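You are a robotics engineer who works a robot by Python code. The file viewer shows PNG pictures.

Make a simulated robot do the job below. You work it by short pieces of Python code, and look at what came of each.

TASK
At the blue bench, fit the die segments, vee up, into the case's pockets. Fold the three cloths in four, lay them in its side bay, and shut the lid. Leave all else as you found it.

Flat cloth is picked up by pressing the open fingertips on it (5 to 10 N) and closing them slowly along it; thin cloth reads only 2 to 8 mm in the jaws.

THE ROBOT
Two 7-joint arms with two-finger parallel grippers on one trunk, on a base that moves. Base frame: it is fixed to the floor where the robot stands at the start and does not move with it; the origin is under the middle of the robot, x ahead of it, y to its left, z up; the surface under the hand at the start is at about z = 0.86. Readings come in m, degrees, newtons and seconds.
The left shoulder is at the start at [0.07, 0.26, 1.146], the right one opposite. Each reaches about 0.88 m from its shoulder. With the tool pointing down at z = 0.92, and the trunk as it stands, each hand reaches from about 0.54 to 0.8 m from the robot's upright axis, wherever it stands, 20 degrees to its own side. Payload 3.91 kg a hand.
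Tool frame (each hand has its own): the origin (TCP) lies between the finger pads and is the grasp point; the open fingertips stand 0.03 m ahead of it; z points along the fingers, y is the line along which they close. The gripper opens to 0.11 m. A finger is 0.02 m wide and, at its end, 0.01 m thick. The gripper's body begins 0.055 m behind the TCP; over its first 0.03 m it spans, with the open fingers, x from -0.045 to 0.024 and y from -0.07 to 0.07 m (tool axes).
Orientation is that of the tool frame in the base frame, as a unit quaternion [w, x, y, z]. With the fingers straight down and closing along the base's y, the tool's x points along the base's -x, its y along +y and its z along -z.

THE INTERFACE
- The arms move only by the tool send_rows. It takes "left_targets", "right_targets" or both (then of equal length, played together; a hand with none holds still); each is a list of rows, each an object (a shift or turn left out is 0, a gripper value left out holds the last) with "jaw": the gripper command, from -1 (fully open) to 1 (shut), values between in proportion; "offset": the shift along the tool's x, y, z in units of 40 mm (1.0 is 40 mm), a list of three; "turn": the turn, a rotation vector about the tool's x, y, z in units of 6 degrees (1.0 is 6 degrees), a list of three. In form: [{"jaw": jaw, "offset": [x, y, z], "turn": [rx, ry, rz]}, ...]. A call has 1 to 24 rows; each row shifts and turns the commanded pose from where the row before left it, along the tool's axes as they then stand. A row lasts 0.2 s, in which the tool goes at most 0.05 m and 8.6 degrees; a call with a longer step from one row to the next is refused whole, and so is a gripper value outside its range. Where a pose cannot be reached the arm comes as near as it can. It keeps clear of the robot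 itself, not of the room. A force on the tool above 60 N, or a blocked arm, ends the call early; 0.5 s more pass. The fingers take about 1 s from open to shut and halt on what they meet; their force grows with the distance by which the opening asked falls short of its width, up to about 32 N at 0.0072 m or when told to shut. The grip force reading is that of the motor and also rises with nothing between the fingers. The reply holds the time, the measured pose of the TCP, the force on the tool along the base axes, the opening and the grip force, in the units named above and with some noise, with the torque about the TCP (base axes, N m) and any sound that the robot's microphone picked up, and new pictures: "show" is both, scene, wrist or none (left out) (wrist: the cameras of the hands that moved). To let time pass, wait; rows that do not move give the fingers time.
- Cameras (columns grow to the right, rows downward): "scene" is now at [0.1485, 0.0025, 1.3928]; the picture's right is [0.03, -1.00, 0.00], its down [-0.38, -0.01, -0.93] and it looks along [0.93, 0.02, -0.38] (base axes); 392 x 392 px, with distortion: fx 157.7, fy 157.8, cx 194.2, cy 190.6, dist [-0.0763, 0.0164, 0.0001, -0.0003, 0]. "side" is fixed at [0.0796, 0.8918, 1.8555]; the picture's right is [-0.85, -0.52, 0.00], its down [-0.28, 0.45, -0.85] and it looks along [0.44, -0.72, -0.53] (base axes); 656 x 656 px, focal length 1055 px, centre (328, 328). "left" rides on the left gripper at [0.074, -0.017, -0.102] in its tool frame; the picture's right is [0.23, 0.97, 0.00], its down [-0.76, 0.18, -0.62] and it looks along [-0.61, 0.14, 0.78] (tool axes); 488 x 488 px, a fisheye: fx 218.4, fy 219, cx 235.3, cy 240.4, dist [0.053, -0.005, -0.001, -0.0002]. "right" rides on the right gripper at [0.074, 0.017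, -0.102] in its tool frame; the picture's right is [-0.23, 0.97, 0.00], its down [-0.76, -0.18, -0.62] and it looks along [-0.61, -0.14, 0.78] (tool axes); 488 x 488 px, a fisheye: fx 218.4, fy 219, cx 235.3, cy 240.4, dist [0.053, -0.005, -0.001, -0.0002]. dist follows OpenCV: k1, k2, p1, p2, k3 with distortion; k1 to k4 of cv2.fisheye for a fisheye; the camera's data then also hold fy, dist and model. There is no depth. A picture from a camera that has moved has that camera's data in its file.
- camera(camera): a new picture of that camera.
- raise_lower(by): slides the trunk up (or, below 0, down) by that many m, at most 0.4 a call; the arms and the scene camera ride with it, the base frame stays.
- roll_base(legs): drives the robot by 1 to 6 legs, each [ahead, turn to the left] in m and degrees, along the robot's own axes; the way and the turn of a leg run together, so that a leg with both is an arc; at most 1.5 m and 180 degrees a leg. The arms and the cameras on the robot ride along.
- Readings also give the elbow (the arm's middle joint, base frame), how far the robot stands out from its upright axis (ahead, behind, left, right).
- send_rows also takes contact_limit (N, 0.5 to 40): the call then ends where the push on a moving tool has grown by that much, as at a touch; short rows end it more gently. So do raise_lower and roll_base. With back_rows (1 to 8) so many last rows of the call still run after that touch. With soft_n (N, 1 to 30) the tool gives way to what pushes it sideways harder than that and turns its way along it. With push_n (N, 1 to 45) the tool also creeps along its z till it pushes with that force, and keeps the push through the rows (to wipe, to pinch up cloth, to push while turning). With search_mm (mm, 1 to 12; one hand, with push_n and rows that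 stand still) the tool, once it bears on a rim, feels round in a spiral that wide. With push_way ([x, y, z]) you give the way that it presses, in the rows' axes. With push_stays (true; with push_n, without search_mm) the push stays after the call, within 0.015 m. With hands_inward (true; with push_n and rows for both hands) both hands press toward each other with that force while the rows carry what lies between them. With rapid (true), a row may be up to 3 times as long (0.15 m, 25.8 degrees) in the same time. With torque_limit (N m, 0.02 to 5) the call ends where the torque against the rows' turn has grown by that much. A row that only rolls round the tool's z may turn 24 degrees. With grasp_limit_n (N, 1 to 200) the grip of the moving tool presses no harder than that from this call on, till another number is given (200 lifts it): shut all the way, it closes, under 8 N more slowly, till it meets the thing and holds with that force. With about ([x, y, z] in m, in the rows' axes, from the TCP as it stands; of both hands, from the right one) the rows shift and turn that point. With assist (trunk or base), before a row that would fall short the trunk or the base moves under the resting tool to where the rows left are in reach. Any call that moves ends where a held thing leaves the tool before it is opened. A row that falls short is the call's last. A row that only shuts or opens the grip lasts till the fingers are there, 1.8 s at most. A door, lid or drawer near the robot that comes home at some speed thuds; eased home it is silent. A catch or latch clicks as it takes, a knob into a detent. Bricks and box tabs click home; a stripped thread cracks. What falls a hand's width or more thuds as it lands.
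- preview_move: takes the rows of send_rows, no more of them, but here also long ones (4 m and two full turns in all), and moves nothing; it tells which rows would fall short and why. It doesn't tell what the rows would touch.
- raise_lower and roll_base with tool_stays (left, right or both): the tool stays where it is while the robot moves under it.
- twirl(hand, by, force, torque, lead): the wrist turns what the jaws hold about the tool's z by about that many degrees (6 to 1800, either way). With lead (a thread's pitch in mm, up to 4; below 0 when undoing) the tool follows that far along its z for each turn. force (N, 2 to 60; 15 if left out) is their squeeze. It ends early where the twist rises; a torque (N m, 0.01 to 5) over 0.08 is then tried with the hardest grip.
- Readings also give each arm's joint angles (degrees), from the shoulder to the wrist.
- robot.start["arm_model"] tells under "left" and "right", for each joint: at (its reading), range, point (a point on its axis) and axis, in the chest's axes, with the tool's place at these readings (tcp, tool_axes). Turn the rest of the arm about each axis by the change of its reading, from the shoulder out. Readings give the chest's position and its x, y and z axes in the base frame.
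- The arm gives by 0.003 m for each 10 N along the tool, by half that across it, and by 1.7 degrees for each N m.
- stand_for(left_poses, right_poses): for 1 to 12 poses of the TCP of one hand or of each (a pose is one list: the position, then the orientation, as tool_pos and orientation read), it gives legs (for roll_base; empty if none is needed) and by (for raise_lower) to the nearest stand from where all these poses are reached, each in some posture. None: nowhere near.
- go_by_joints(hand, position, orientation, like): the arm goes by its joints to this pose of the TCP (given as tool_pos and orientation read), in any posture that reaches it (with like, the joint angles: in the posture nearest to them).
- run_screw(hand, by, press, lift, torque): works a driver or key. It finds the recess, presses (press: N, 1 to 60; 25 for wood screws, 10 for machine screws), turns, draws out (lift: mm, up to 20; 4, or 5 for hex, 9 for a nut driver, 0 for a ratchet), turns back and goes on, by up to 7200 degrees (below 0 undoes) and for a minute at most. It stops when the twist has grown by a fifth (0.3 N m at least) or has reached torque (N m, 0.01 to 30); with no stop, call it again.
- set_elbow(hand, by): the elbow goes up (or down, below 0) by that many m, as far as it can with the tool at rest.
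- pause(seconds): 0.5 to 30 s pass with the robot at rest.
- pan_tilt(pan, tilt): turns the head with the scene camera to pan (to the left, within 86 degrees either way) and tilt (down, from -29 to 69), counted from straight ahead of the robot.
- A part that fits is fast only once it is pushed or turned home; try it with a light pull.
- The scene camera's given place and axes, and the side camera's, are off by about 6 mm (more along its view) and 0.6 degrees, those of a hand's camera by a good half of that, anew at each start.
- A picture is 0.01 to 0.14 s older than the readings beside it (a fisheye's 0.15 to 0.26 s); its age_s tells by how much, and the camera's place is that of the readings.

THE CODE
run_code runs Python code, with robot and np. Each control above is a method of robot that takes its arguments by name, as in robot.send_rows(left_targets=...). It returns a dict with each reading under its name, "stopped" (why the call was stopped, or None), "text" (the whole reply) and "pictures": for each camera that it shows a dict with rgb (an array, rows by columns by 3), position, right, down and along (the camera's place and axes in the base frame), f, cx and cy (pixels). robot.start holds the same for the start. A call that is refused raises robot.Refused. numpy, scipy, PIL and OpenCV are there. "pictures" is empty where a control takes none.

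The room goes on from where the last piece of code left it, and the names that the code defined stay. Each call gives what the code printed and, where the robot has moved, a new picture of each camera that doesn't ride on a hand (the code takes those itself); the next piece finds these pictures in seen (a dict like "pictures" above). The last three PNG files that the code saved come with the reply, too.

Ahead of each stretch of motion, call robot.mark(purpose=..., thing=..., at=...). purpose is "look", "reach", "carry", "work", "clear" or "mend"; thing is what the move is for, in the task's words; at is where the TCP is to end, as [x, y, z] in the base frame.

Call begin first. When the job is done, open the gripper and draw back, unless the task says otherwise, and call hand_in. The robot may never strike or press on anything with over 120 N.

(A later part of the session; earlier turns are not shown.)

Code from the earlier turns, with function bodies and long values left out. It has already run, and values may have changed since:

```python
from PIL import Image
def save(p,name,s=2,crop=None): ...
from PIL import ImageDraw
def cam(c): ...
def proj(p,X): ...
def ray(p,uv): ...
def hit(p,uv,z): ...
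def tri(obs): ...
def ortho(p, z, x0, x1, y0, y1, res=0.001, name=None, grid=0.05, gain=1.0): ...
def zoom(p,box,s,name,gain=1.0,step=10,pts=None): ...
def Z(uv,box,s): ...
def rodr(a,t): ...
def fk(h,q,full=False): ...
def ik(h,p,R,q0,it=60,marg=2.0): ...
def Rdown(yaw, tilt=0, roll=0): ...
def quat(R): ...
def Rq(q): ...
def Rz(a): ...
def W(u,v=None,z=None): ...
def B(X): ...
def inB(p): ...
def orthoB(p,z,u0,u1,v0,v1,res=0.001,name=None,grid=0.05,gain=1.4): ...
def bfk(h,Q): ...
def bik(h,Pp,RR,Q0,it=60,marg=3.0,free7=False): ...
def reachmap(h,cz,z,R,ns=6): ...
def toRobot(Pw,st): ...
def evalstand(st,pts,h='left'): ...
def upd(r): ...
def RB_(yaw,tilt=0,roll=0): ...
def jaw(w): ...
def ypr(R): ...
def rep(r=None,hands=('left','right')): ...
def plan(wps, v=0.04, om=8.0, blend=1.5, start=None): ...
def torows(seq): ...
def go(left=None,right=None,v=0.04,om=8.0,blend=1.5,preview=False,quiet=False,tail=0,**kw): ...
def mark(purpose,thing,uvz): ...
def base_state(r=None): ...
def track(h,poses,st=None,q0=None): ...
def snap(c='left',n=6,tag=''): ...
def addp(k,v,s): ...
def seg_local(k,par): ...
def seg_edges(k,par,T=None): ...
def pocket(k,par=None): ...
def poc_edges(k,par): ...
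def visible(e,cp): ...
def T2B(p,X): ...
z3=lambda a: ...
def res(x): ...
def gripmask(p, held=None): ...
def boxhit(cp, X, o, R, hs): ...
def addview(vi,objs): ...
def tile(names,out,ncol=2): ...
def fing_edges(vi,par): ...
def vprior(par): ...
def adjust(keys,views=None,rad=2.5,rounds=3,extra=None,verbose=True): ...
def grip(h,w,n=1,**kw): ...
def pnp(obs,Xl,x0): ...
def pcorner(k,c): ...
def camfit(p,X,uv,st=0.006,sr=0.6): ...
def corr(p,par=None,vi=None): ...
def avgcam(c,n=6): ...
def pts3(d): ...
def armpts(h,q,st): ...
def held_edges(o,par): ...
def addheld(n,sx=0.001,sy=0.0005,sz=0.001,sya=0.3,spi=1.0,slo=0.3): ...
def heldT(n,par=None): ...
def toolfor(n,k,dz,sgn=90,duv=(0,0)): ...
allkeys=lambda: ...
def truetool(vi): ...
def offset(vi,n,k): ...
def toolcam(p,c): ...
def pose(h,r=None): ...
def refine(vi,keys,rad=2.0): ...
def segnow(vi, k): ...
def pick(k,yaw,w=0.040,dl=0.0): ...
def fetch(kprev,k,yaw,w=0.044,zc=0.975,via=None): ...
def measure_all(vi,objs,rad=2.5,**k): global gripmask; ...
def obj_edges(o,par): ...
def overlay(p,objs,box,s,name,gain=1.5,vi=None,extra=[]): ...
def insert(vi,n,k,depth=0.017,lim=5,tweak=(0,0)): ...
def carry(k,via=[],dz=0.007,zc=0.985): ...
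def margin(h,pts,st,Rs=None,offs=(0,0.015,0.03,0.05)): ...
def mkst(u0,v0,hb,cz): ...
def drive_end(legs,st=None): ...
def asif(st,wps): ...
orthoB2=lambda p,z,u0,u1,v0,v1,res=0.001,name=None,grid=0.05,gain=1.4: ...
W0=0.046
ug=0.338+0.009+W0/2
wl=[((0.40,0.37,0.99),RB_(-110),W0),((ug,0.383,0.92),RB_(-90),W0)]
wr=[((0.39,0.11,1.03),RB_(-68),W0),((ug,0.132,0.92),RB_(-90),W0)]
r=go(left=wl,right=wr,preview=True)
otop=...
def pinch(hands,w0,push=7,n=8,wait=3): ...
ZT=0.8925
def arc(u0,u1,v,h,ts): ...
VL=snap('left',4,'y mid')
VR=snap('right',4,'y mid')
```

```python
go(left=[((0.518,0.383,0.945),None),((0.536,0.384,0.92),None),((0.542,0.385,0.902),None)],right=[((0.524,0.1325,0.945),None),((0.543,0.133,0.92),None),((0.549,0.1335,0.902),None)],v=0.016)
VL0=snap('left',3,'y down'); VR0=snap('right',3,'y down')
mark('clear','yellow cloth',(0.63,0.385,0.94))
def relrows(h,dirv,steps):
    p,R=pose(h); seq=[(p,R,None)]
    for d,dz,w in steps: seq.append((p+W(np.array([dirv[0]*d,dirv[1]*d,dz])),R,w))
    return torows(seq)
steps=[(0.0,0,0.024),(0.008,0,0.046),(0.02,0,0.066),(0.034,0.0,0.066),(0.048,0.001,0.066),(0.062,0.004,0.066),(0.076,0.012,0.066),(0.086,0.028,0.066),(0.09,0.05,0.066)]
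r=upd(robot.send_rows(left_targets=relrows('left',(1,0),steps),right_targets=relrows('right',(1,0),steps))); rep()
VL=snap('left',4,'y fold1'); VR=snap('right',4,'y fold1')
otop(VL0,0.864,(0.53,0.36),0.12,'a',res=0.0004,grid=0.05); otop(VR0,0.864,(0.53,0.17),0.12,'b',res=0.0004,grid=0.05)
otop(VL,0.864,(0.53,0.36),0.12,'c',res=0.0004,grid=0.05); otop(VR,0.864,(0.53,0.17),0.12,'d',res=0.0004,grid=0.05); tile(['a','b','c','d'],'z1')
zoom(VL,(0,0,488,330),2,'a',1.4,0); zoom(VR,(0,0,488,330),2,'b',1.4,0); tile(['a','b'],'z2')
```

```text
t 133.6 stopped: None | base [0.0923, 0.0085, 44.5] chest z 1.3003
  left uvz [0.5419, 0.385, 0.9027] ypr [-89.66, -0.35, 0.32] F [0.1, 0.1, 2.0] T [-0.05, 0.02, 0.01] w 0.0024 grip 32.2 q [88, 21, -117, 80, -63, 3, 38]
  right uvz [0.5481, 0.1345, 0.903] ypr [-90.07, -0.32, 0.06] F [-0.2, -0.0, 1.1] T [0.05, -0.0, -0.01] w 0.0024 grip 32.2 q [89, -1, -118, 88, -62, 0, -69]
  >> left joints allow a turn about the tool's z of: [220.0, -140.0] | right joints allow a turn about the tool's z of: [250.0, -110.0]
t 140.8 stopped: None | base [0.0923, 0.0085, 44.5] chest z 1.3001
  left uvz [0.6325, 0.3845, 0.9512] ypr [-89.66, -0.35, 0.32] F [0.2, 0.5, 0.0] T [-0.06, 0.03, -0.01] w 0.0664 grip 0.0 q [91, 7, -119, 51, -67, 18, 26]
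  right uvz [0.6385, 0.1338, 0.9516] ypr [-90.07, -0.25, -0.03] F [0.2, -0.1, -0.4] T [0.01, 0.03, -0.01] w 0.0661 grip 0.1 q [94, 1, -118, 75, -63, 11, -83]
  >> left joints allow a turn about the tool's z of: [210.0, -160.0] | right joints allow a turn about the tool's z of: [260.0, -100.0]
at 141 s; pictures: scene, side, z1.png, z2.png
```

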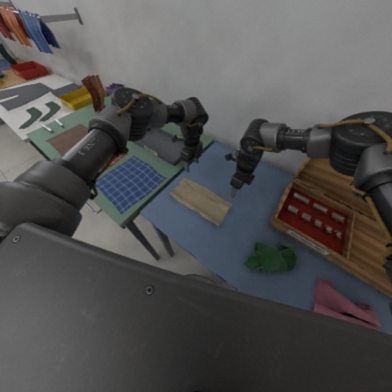

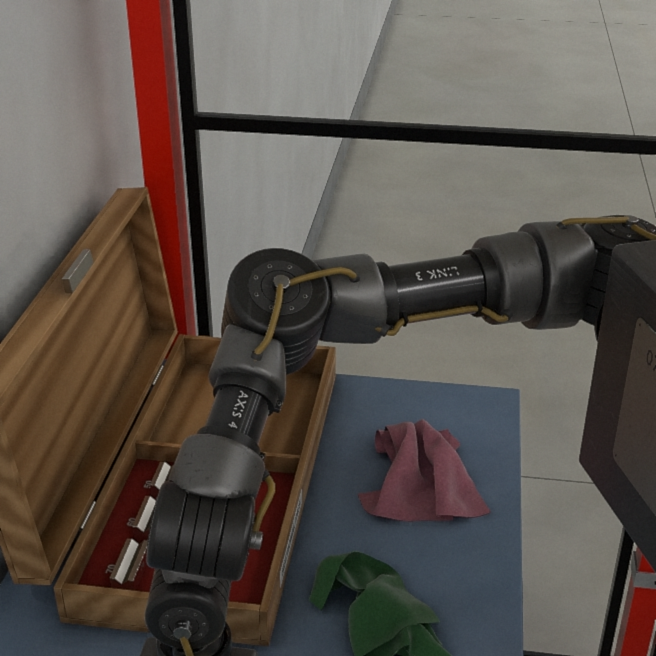

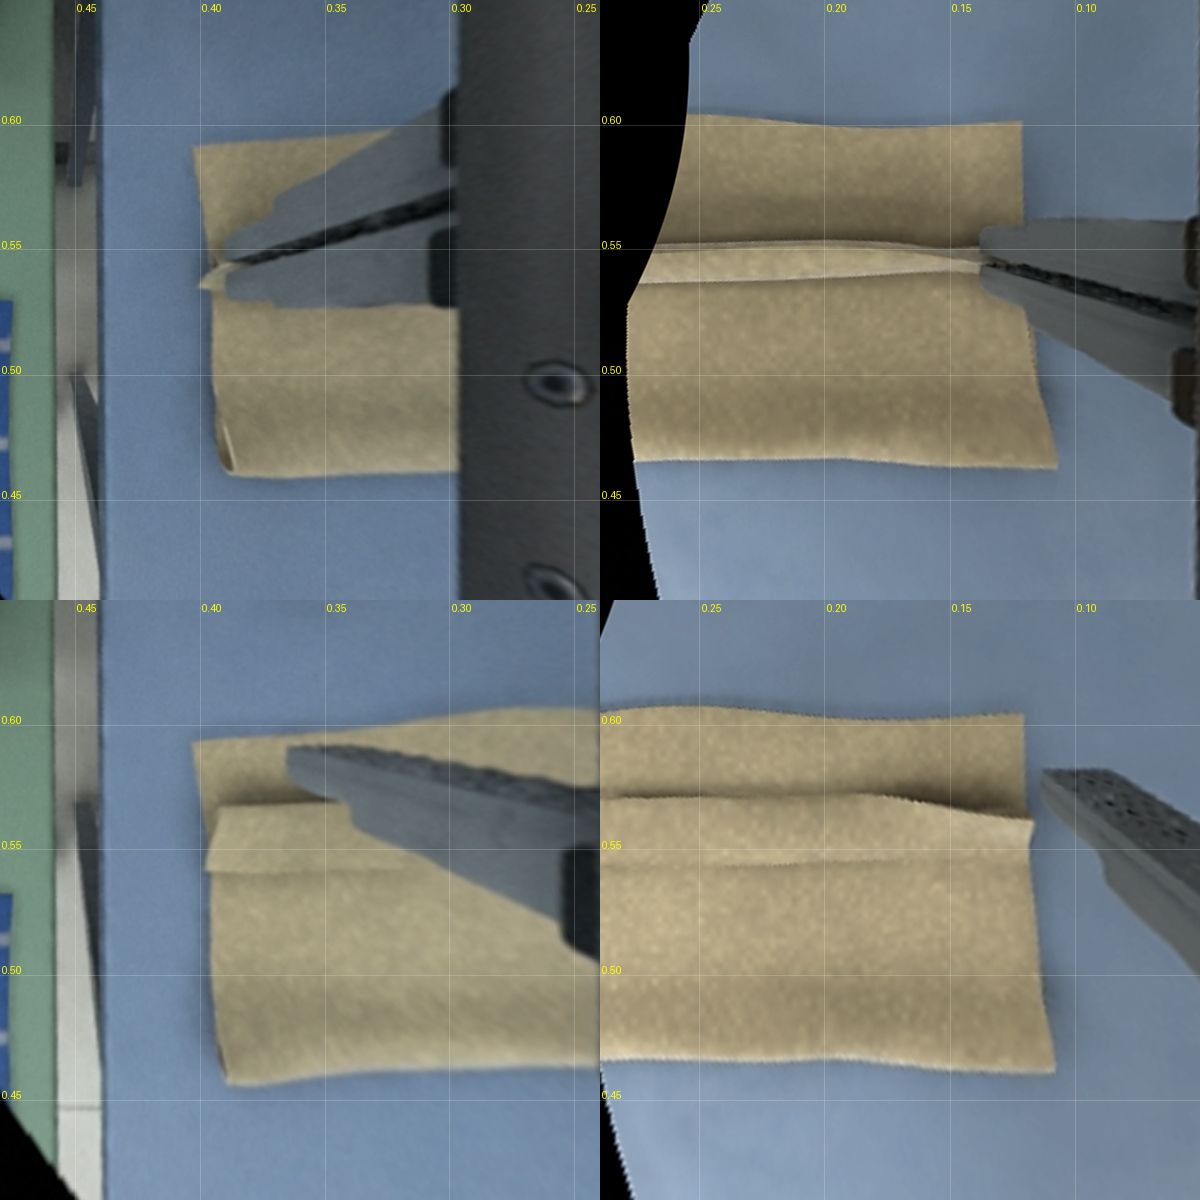

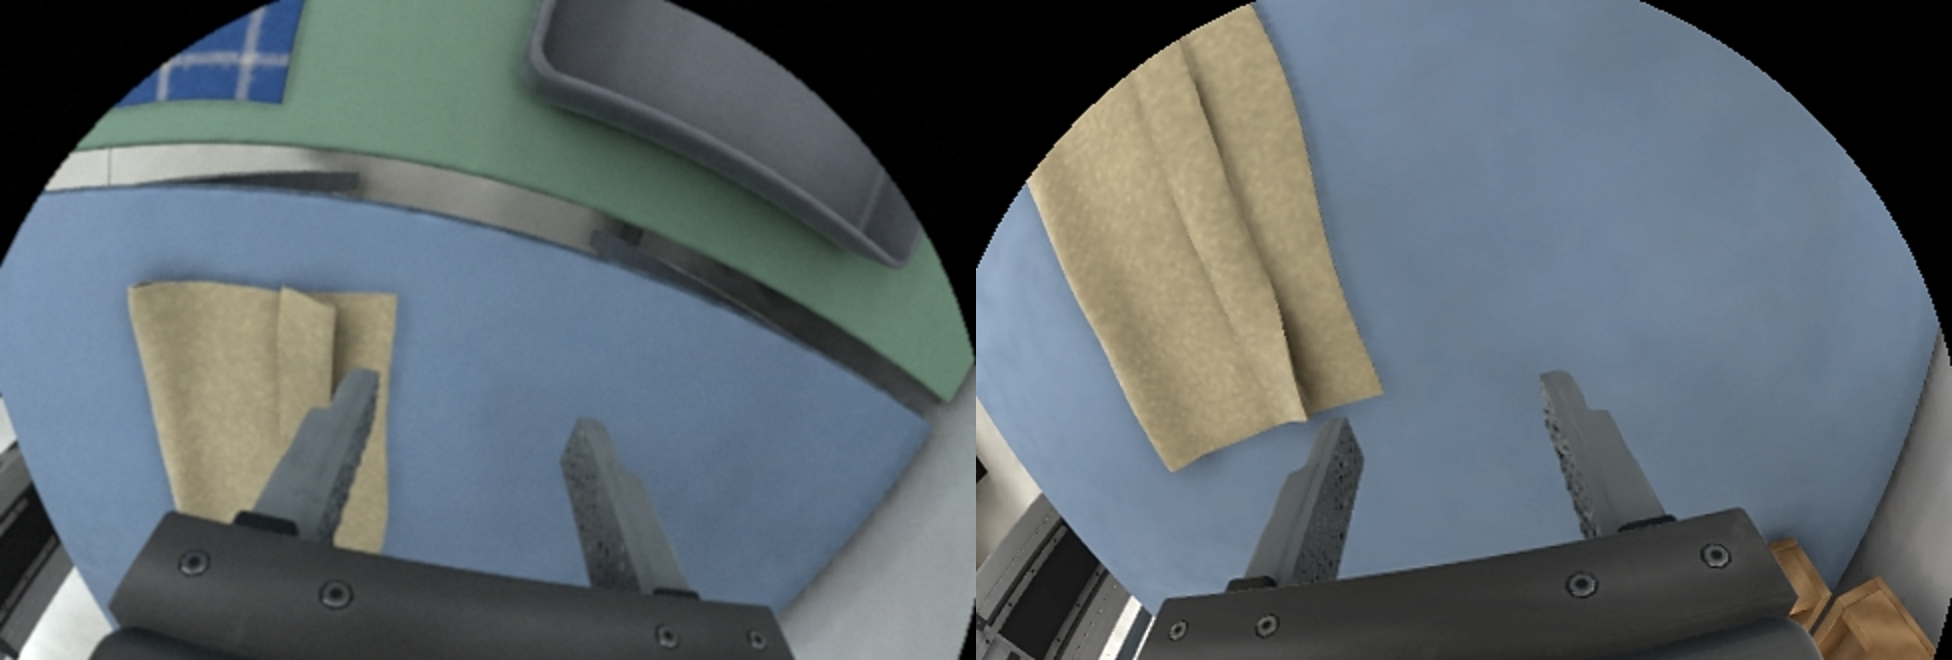

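```python
VL=snap('left',10,'y fold1'); VR=snap('right',10,'y fold1')
zoom(VL,(50,125,220,260),8,'z1',1.5,20); zoom(VR,(40,90,220,250),8,'z2',1.3,20)
S3=avgcam('side',8); zoom(S3,(345,405,505,535),9,'z3',1.7,20)
```

```text
at 141 s; pictures: z1.png, z2.png, z3.png
```

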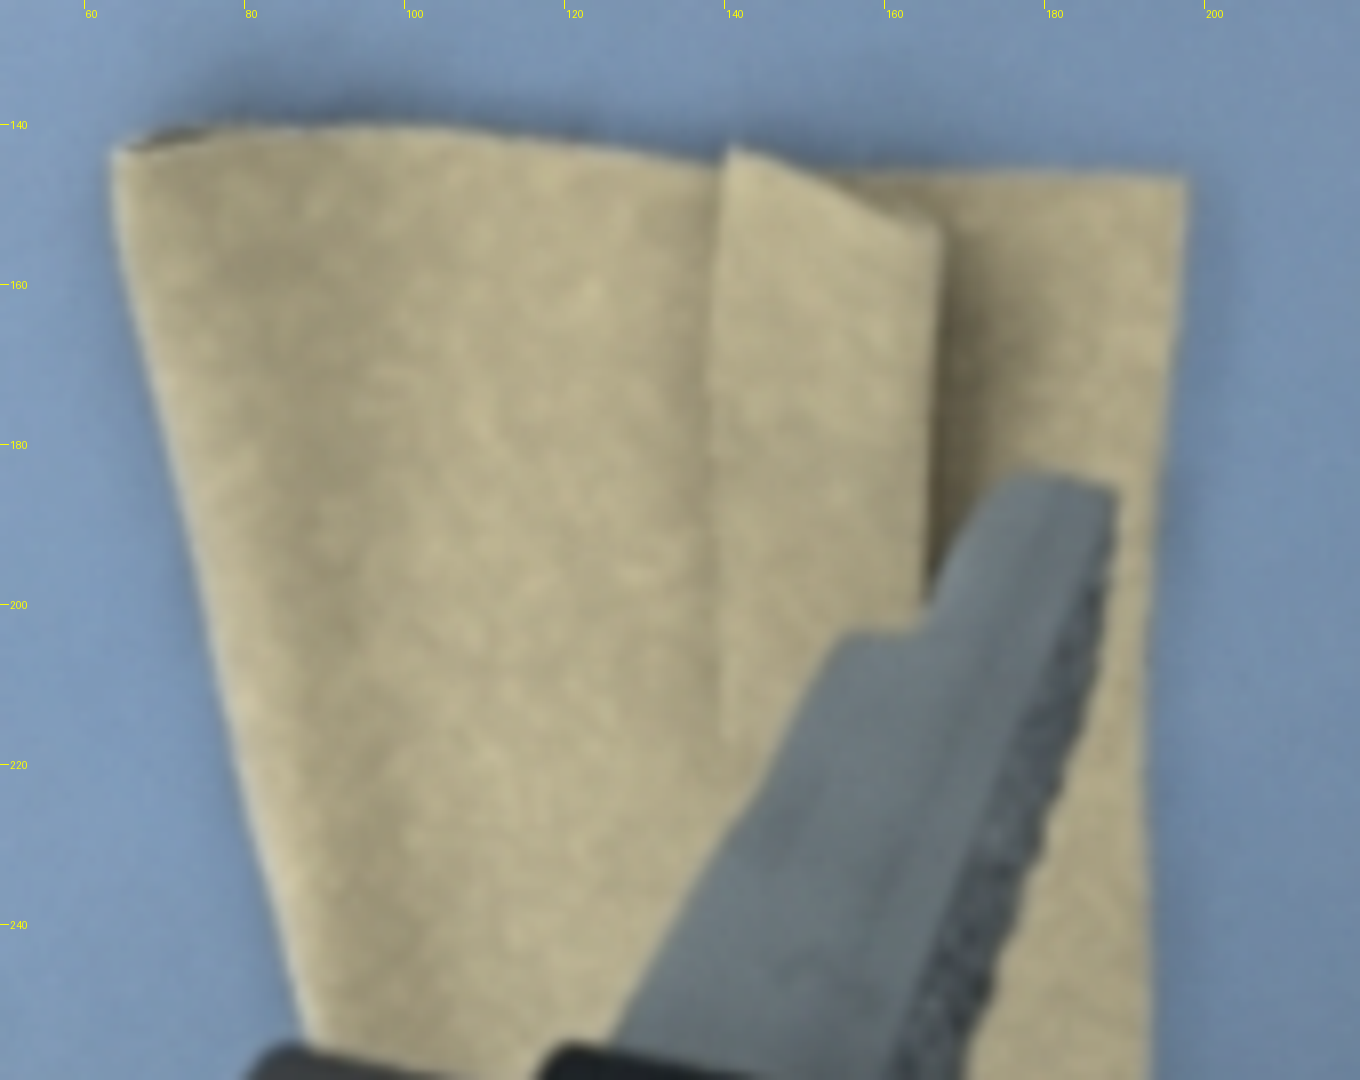

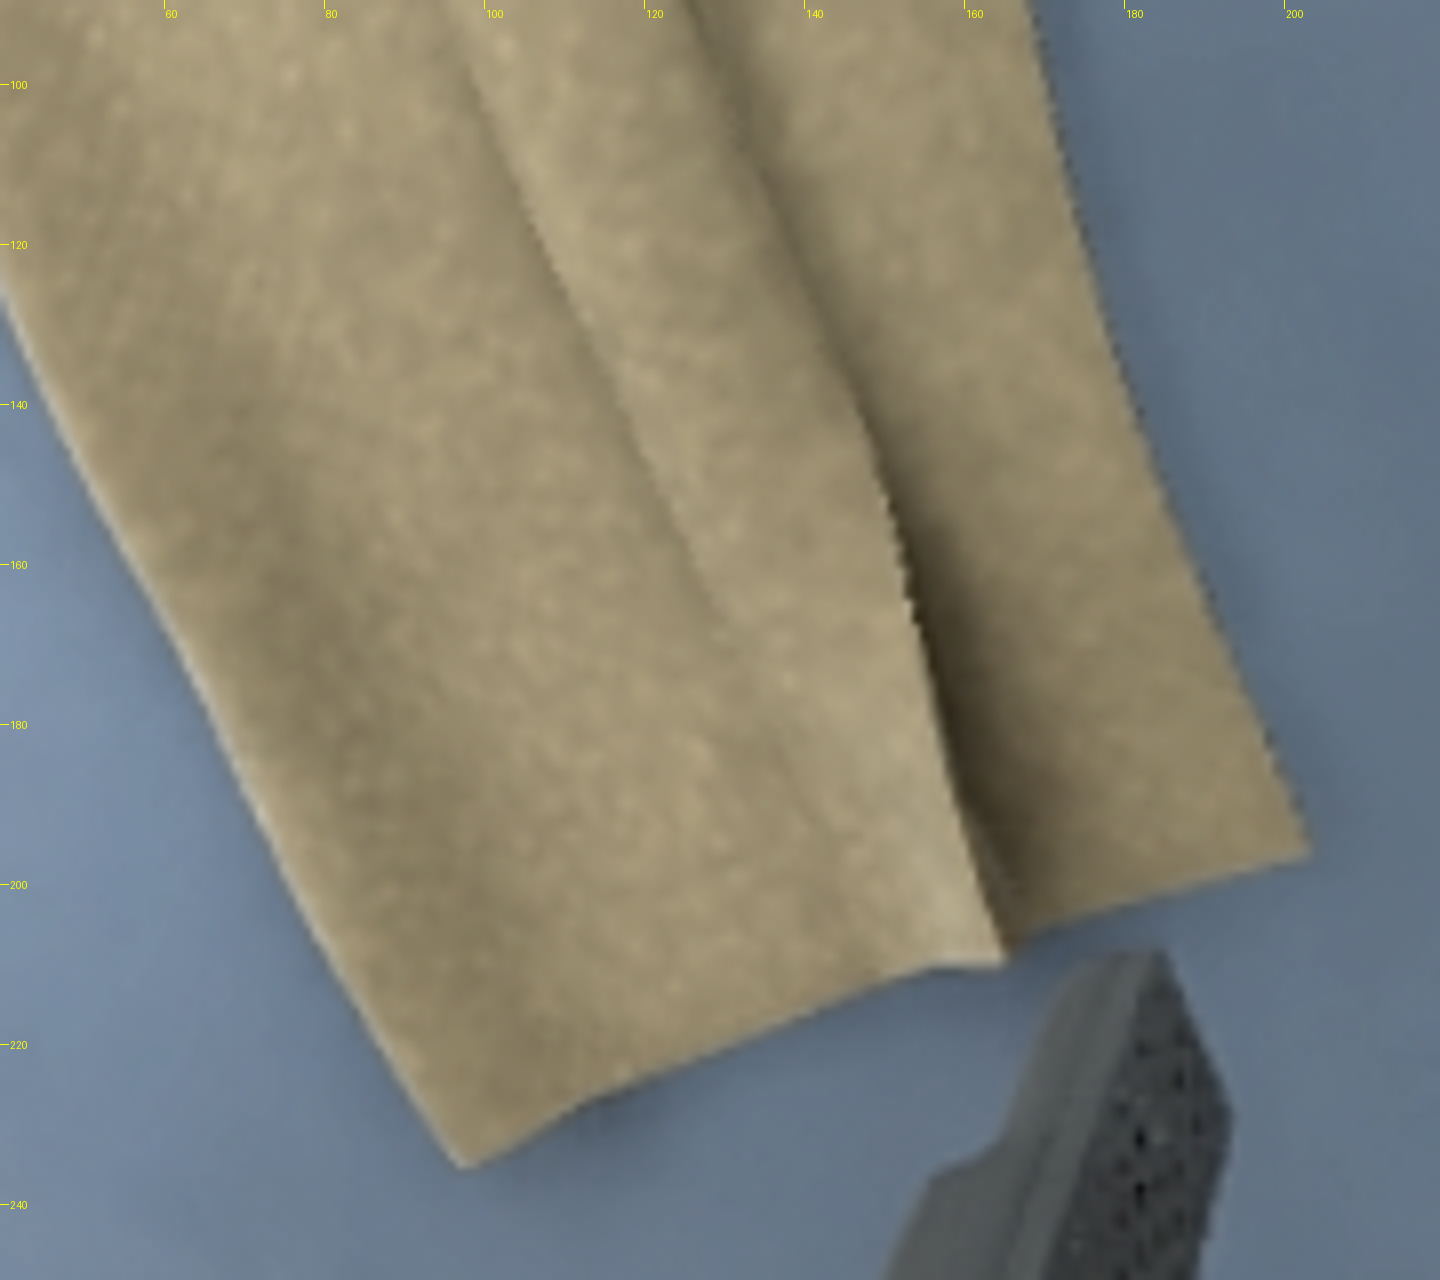

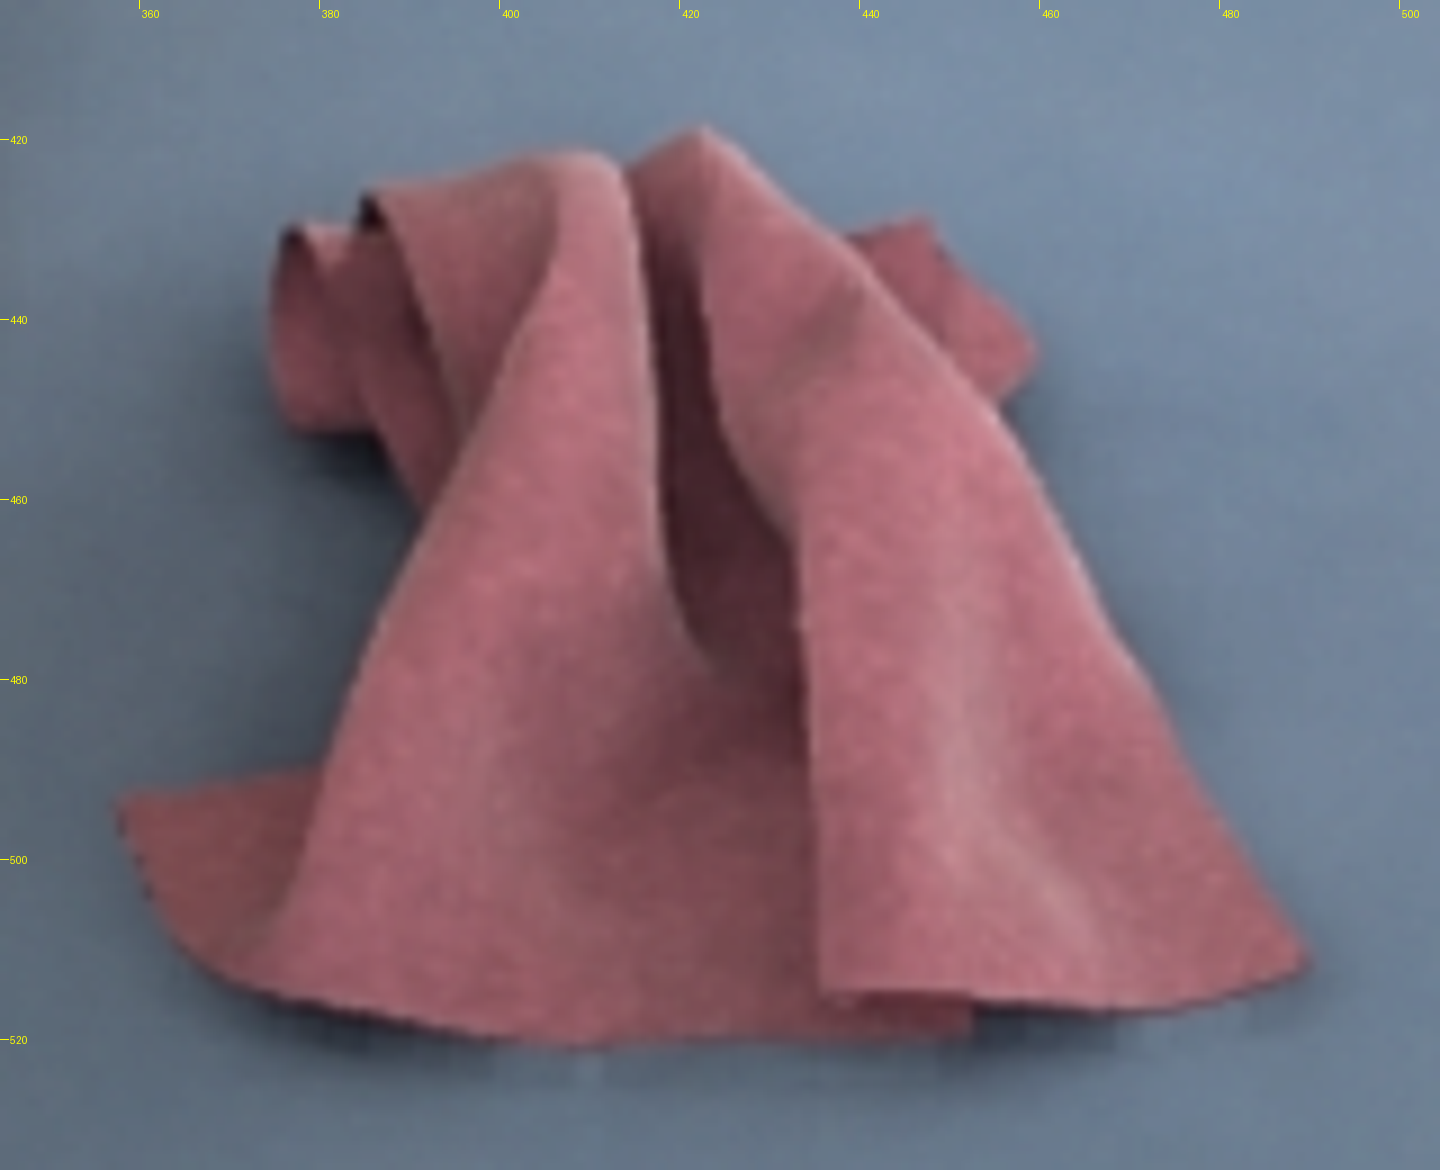

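```python
W1=0.038
mark('mend','yellow cloth',(0.481,0.381,0.895))
go(left=[((0.49,0.381,0.935),RB_(-90),W1),((0.481,0.381,0.925),None,W1,0.015),((0.481,0.381,0.899),None,W1,0.012)],right=[((0.494,0.133,0.935),RB_(-90),W1),((0.485,0.133,0.925),None,W1,0.015),((0.485,0.133,0.899),None,W1,0.012)],v=0.035)
VL0=snap('left',2,'y foldpress'); VR0=snap('right',2,'y foldpress')
pinch(['left','right'],W1,push=5,n=7,wait=2)
VL=snap('left',2,'y pinch2'); VR=snap('right',2,'y pinch2')
zoom(VL0,(120,80,360,300),3,'a',1.4,20); zoom(VR0,(120,80,360,300),3,'b',1.4,20); zoom(VL,(120,80,360,300),3,'c',1.4,20); zoom(VR,(120,80,360,300),3,'d',1.4,20); tile(['a','b','c','d'],'z1')
```

```text
t 142.9 stopped: None | base [0.0923, 0.0085, 44.5] chest z 1.2994
  left uvz [0.4817, 0.3818, 0.899] ypr [-90.33, -0.13, -0.22] F [0.2, 0.1, 0.1] T [-0.01, 0.03, 0.0] w 0.0384 grip 0.0 q [87, 28, -115, 95, -64, -4, 44]
  right uvz [0.4855, 0.1334, 0.8994] ypr [-90.07, -0.19, -0.13] F [-0.1, -0.4, -0.1] T [0.06, -0.0, 0.0] w 0.0381 grip 0.1 q [88, -3, -116, 97, -64, -5, -58]
  >> left joints allow a turn about the tool's z of: [220.0, -130.0] | right joints allow a turn about the tool's z of: [230.0, -120.0]
t 146.9 stopped: None | base [0.0923, 0.0086, 44.5] chest z 1.2994
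  left uvz [0.4812, 0.3813, 0.8928] ypr [-90.33, -0.19, -0.13] F [0.2, -1.0, 5.1] T [-0.03, -0.02, -0.02] w 0.0101 grip 29.6 q [86, 28, -115, 94, -64, -5, 43]
  right uvz [0.4856, 0.1338, 0.8924] ypr [-90.07, -0.32, 0.06] F [0.4, -0.1, 4.4] T [0.03, -0.03, 0.01] w 0.0024 grip 32.0 q [87, -4, -117, 96, -64, -6, -59]
  >> left joints allow a turn about the tool's z of: [220.0, -130.0] | right joints allow a turn about the tool's z of: [240.0, -120.0]
at 147 s; pictures: scene, side, z1.png
```

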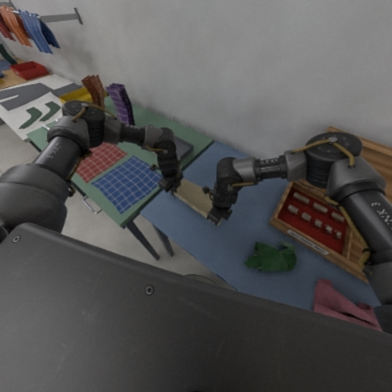

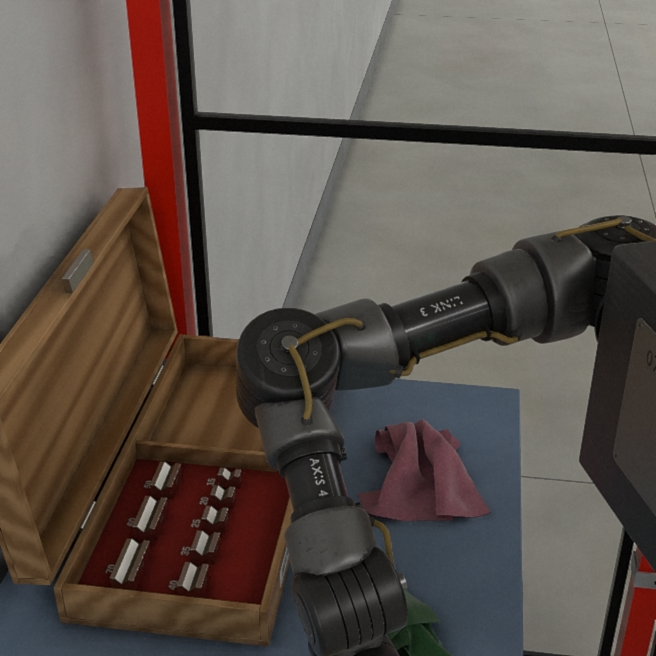

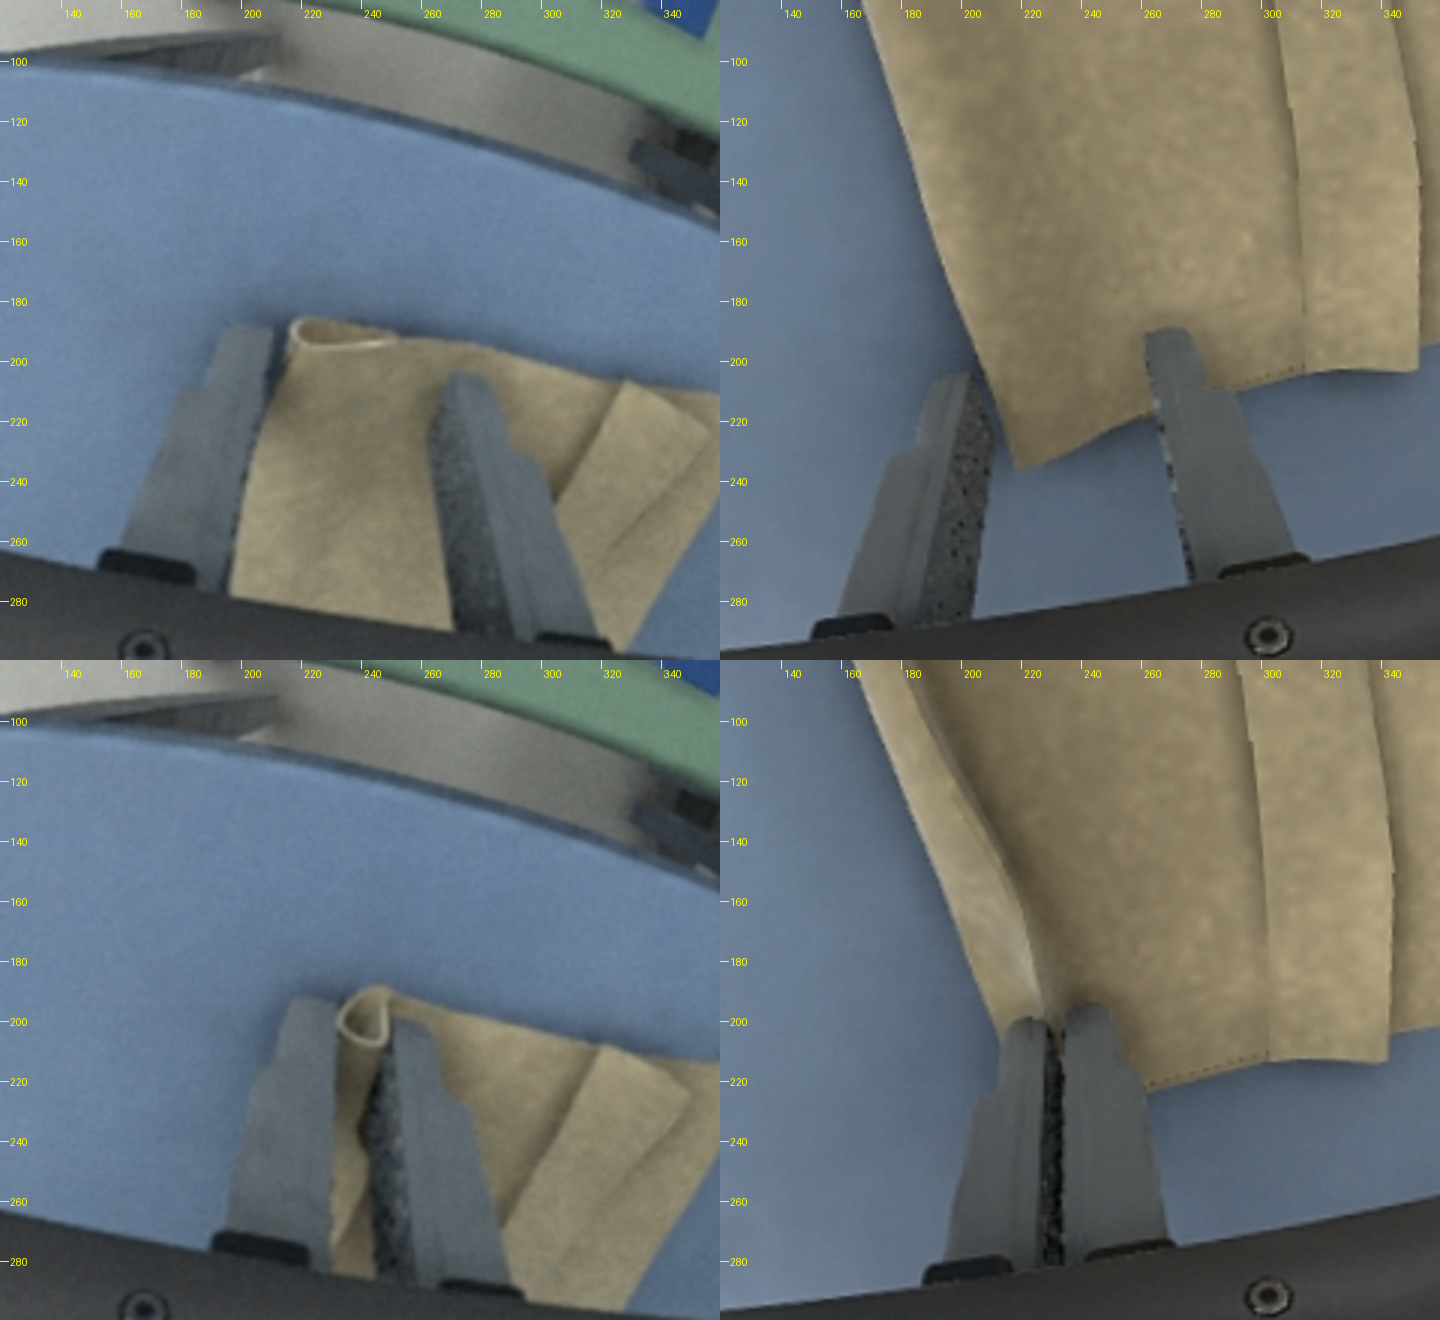

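```python
mark('mend','yellow cloth',(0.555,0.381,1.005))
go(left=[((0.487,0.381,0.925),None),((0.52,0.381,0.975),None),((0.553,0.381,1.005),None)],right=[((0.491,0.133,0.925),None),((0.524,0.133,0.975),None),((0.557,0.133,1.005),None)],v=0.022)
VL=snap('left',2,'y hang'); VR=snap('right',2,'y hang')
zoom(VL,(120,80,360,300),3,'c',1.4,20); zoom(VR,(120,20,360,240),3,'d',1.4,20); tile(['c','d'],'z1')
```

```text
t 149.0 stopped: None | base [0.0923, 0.0085, 44.5] chest z 1.298
  left uvz [0.5538, 0.3827, 1.0035] ypr [-90.33, -0.22, -0.29] F [0.7, -0.1, -0.4] T [0.01, 0.08, -0.02] w 0.0099 grip 28.1 q [100, 21, -116, 84, -69, 11, 41]
  right uvz [0.5574, 0.1335, 1.0032] ypr [-90.07, -0.19, -0.13] F [0.1, -0.2, -0.4] T [0.06, 0.02, 0.0] w 0.0024 grip 31.5 q [99, 2, -111, 94, -69, 8, -66]
  >> left joints allow a turn about the tool's z of: [220.0, -130.0] | right joints allow a turn about the tool's z of: [240.0, -120.0]
at 149 s; pictures: scene, side, z1.png
```

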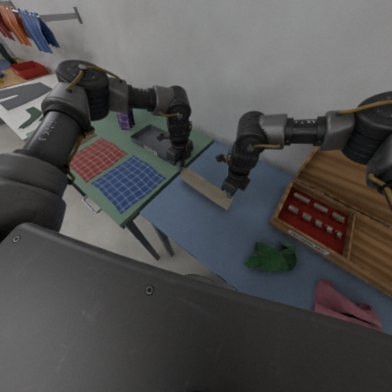

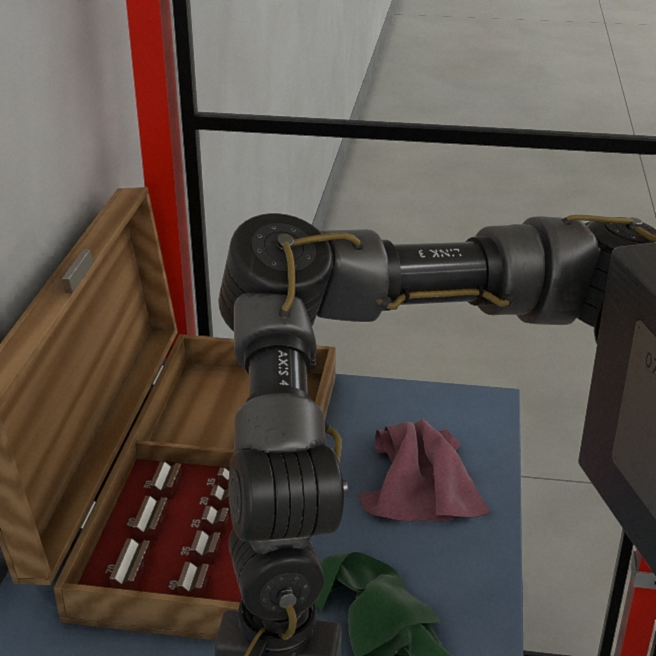

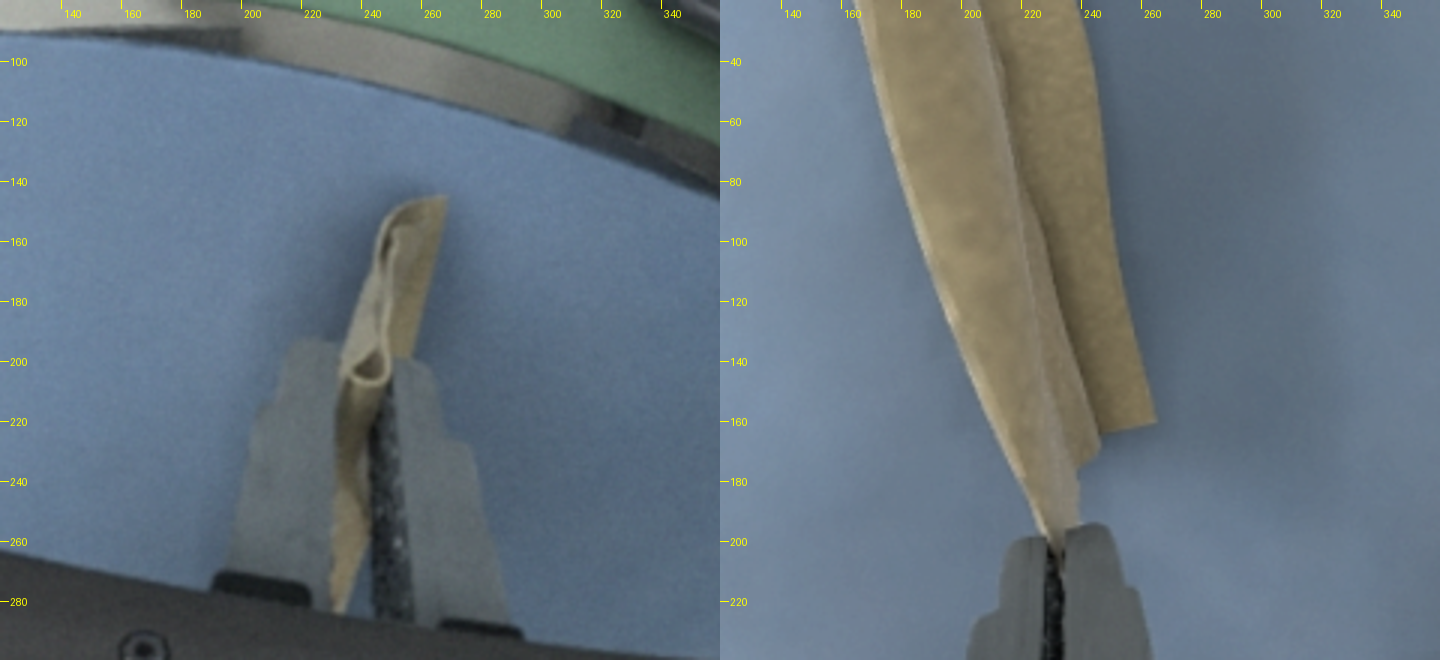

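```python
VL=snap('left',12,'y hang'); VR=snap('right',8,'y hang')
zoom(VL,(215,135,285,215),14,'z1',1.5,10); zoom(VR,(150,0,290,210),6,'z2',1.4,20)
C4=avgcam('scene',8); zoom(C4,(165,140,255,225),12,'z3',1.8,10)
```

```text
at 149 s; pictures: z1.png, z2.png, z3.png
```

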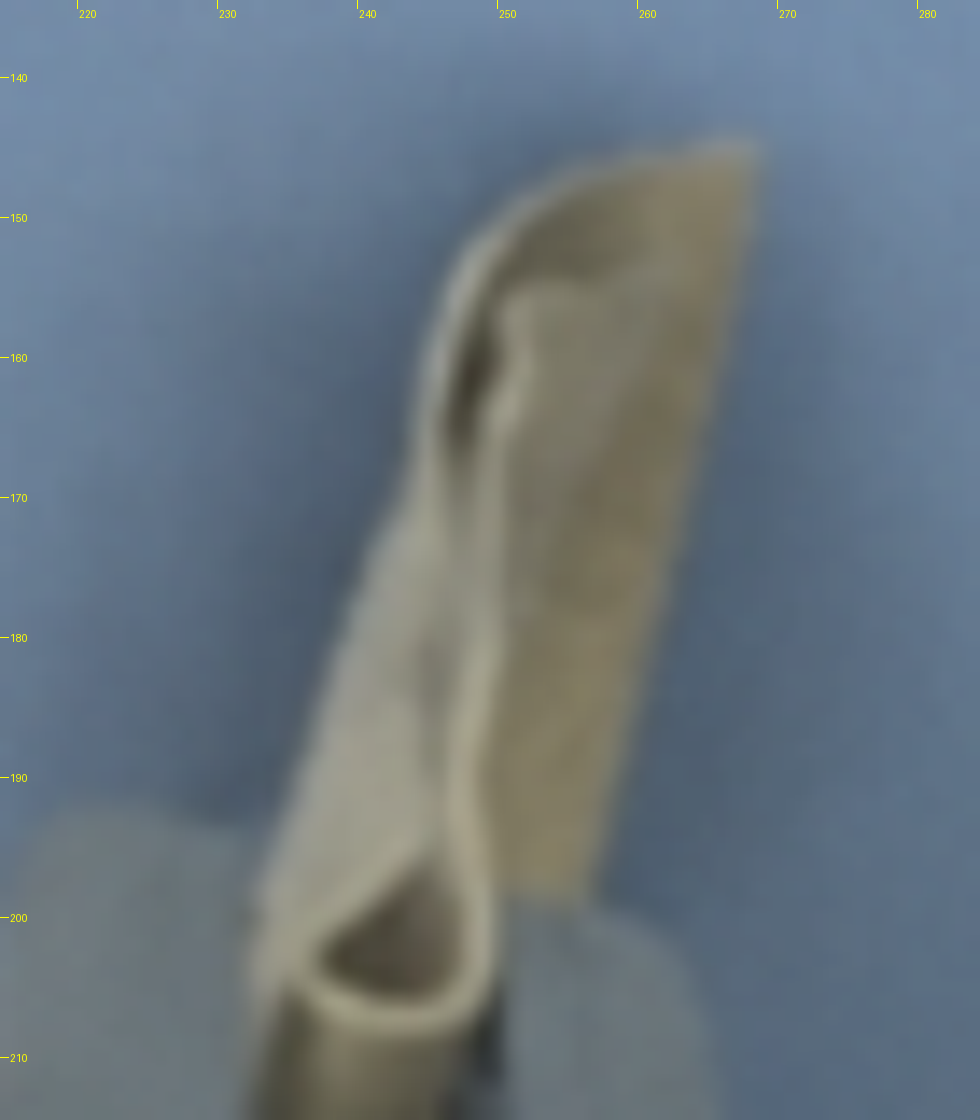

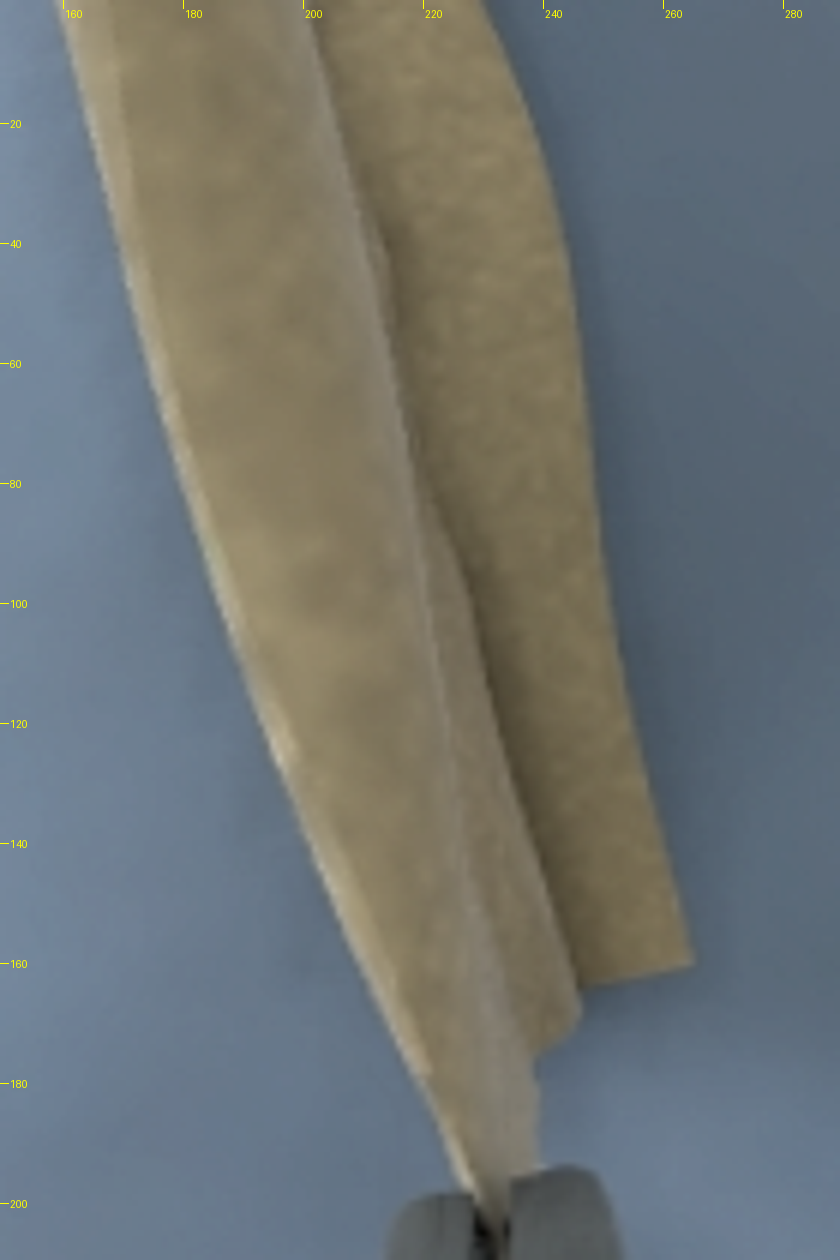

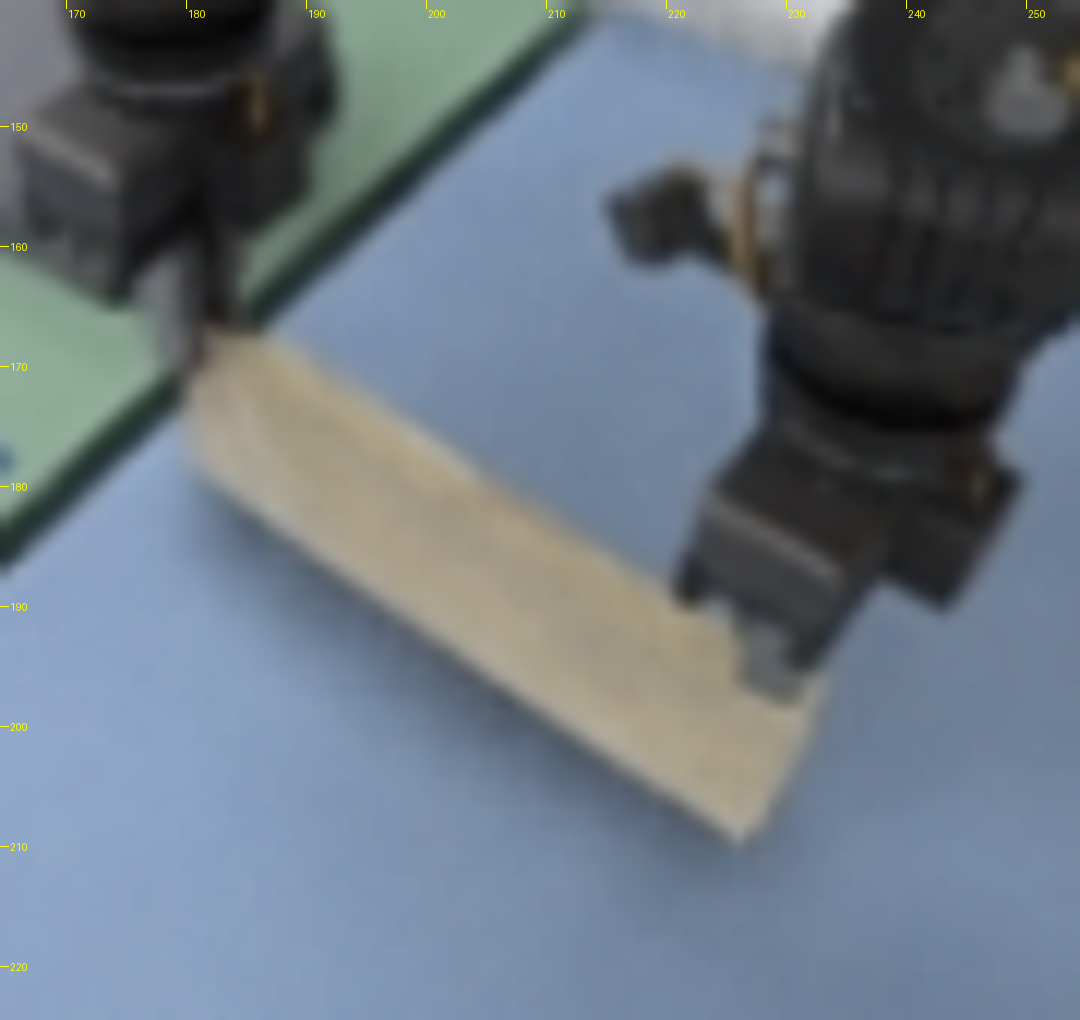

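```python
def hitv(p,uv,val,ax=1):
    q=corr(p); d=ray(q,uv); return q['position']+d*(val-q['position'][ax])/d[ax]
hitz=lambda p,uv,z:hitv(p,np.array(uv,float),z,2)
print('R bottom corner',hitz(VR,(264.8,160),0.862).round(4))
for uv in [(246,168),(244,172),(238,175.5),(239,185),(238,194)]: print(uv,hitv(VR,np.array(uv,float),0.120).round(4))
print('L bottom corner',hitz(VL,(268.7,144.7),0.862).round(4))
for uv in [(262,153),(256,155),(251,155),(251,164),(249,170),(249,182),(247,192),(243,207)]: print(uv,hitv(VL,np.array(uv,float),0.398).round(4))
```

```text
R bottom corner [0.5906 0.1238 0.862 ]
(246, 168) [0.5679 0.12   0.8649]
(244, 172) [0.5651 0.12   0.8761]
(238, 175.5) [0.5583 0.12   0.8825]
(239, 185) [0.5589 0.12   0.9077]
(238, 194) [0.5576 0.12   0.9267]
L bottom corner [0.5827 0.4063 0.862 ]
(262, 153) [0.5763 0.398  0.8731]
(256, 155) [0.5686 0.398  0.8873]
(251, 155) [0.5632 0.398  0.8919]
(251, 164) [0.5616 0.398  0.9205]
(249, 170) [0.5591 0.398  0.9371]
(249, 182) [0.558  0.398  0.9617]
(247, 192) [0.5559 0.398  0.9785]
(243, 207) [0.5529 0.398  0.9986]
at 149 s; pictures: none, as the robot has not moved
```

```python
mark('mend','yellow cloth',(0.464,0.381,0.898))
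go(left=[((0.52,0.381,0.98),None),((0.487,0.381,0.94),None),((0.468,0.381,0.91),None),((0.462,0.381,0.898),None)],right=[((0.524,0.133,0.98),None),((0.491,0.133,0.94),None),((0.472,0.133,0.91),None),((0.466,0.133,0.898),None)],v=0.018)
mark('clear','yellow cloth',(0.464,0.381,0.96))
steps=[(0,0,0.022),(0,0,0.044),(0,0.004,0.05),(0,0.02,0.05),(0,0.045,0.05),(-0.005,0.065,0.05)]
r=upd(robot.send_rows(left_targets=relrows('left',(-1,0),steps),right_targets=relrows('right',(-1,0),steps))); rep()
VL=snap('left',4,'y fold1b'); VR=snap('right',4,'y fold1b')
otop(VL,0.864,(0.52,0.33),0.12,'c',res=0.0003,grid=0.05); otop(VR,0.864,(0.52,0.2),0.12,'d',res=0.0003,grid=0.05); tile(['c','d'],'z1')
```

```text
t 151.7 stopped: None | base [0.0923, 0.0085, 44.5] chest z 1.3015
  left uvz [0.4625, 0.3807, 0.8972] ypr [-90.33, -0.32, -0.35] F [0.2, 0.1, 0.3] T [-0.04, 0.03, -0.01] w 0.0099 grip 28.7 q [88, 30, -118, 99, -62, -6, 46]
  right uvz [0.4656, 0.1335, 0.8993] ypr [-90.07, -0.19, -0.13] F [-0.1, 0.0, 1.7] T [0.06, 0.05, -0.01] w 0.0024 grip 32.1 q [87, -5, -116, 99, -65, -7, -55]
  >> left joints allow a turn about the tool's z of: [220.0, -130.0] | right joints allow a turn about the tool's z of: [230.0, -130.0]
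t 154.1 stopped: None | base [0.0923, 0.0085, 44.5] chest z 1.3005
  left uvz [0.4676, 0.3805, 0.9626] ypr [-90.33, -0.22, -0.29] F [0.5, 0.4, -0.1] T [-0.06, 0.07, 0.0] w 0.0498 grip 0.0 q [96, 30, -116, 104, -67, 0, 50]
  right uvz [0.4704, 0.1329, 0.9644] ypr [-90.07, -0.16, 0.03] F [0.0, -0.2, -0.2] T [0.04, 0.02, 0.0] w 0.0504 grip 0.1 q [94, -3, -110, 104, -69, -1, -51]
  >> left joints allow a turn about the tool's z of: [230.0, -120.0] | right joints allow a turn about the tool's z of: [220.0, -130.0]
at 154 s; pictures: scene, side, z1.png
```

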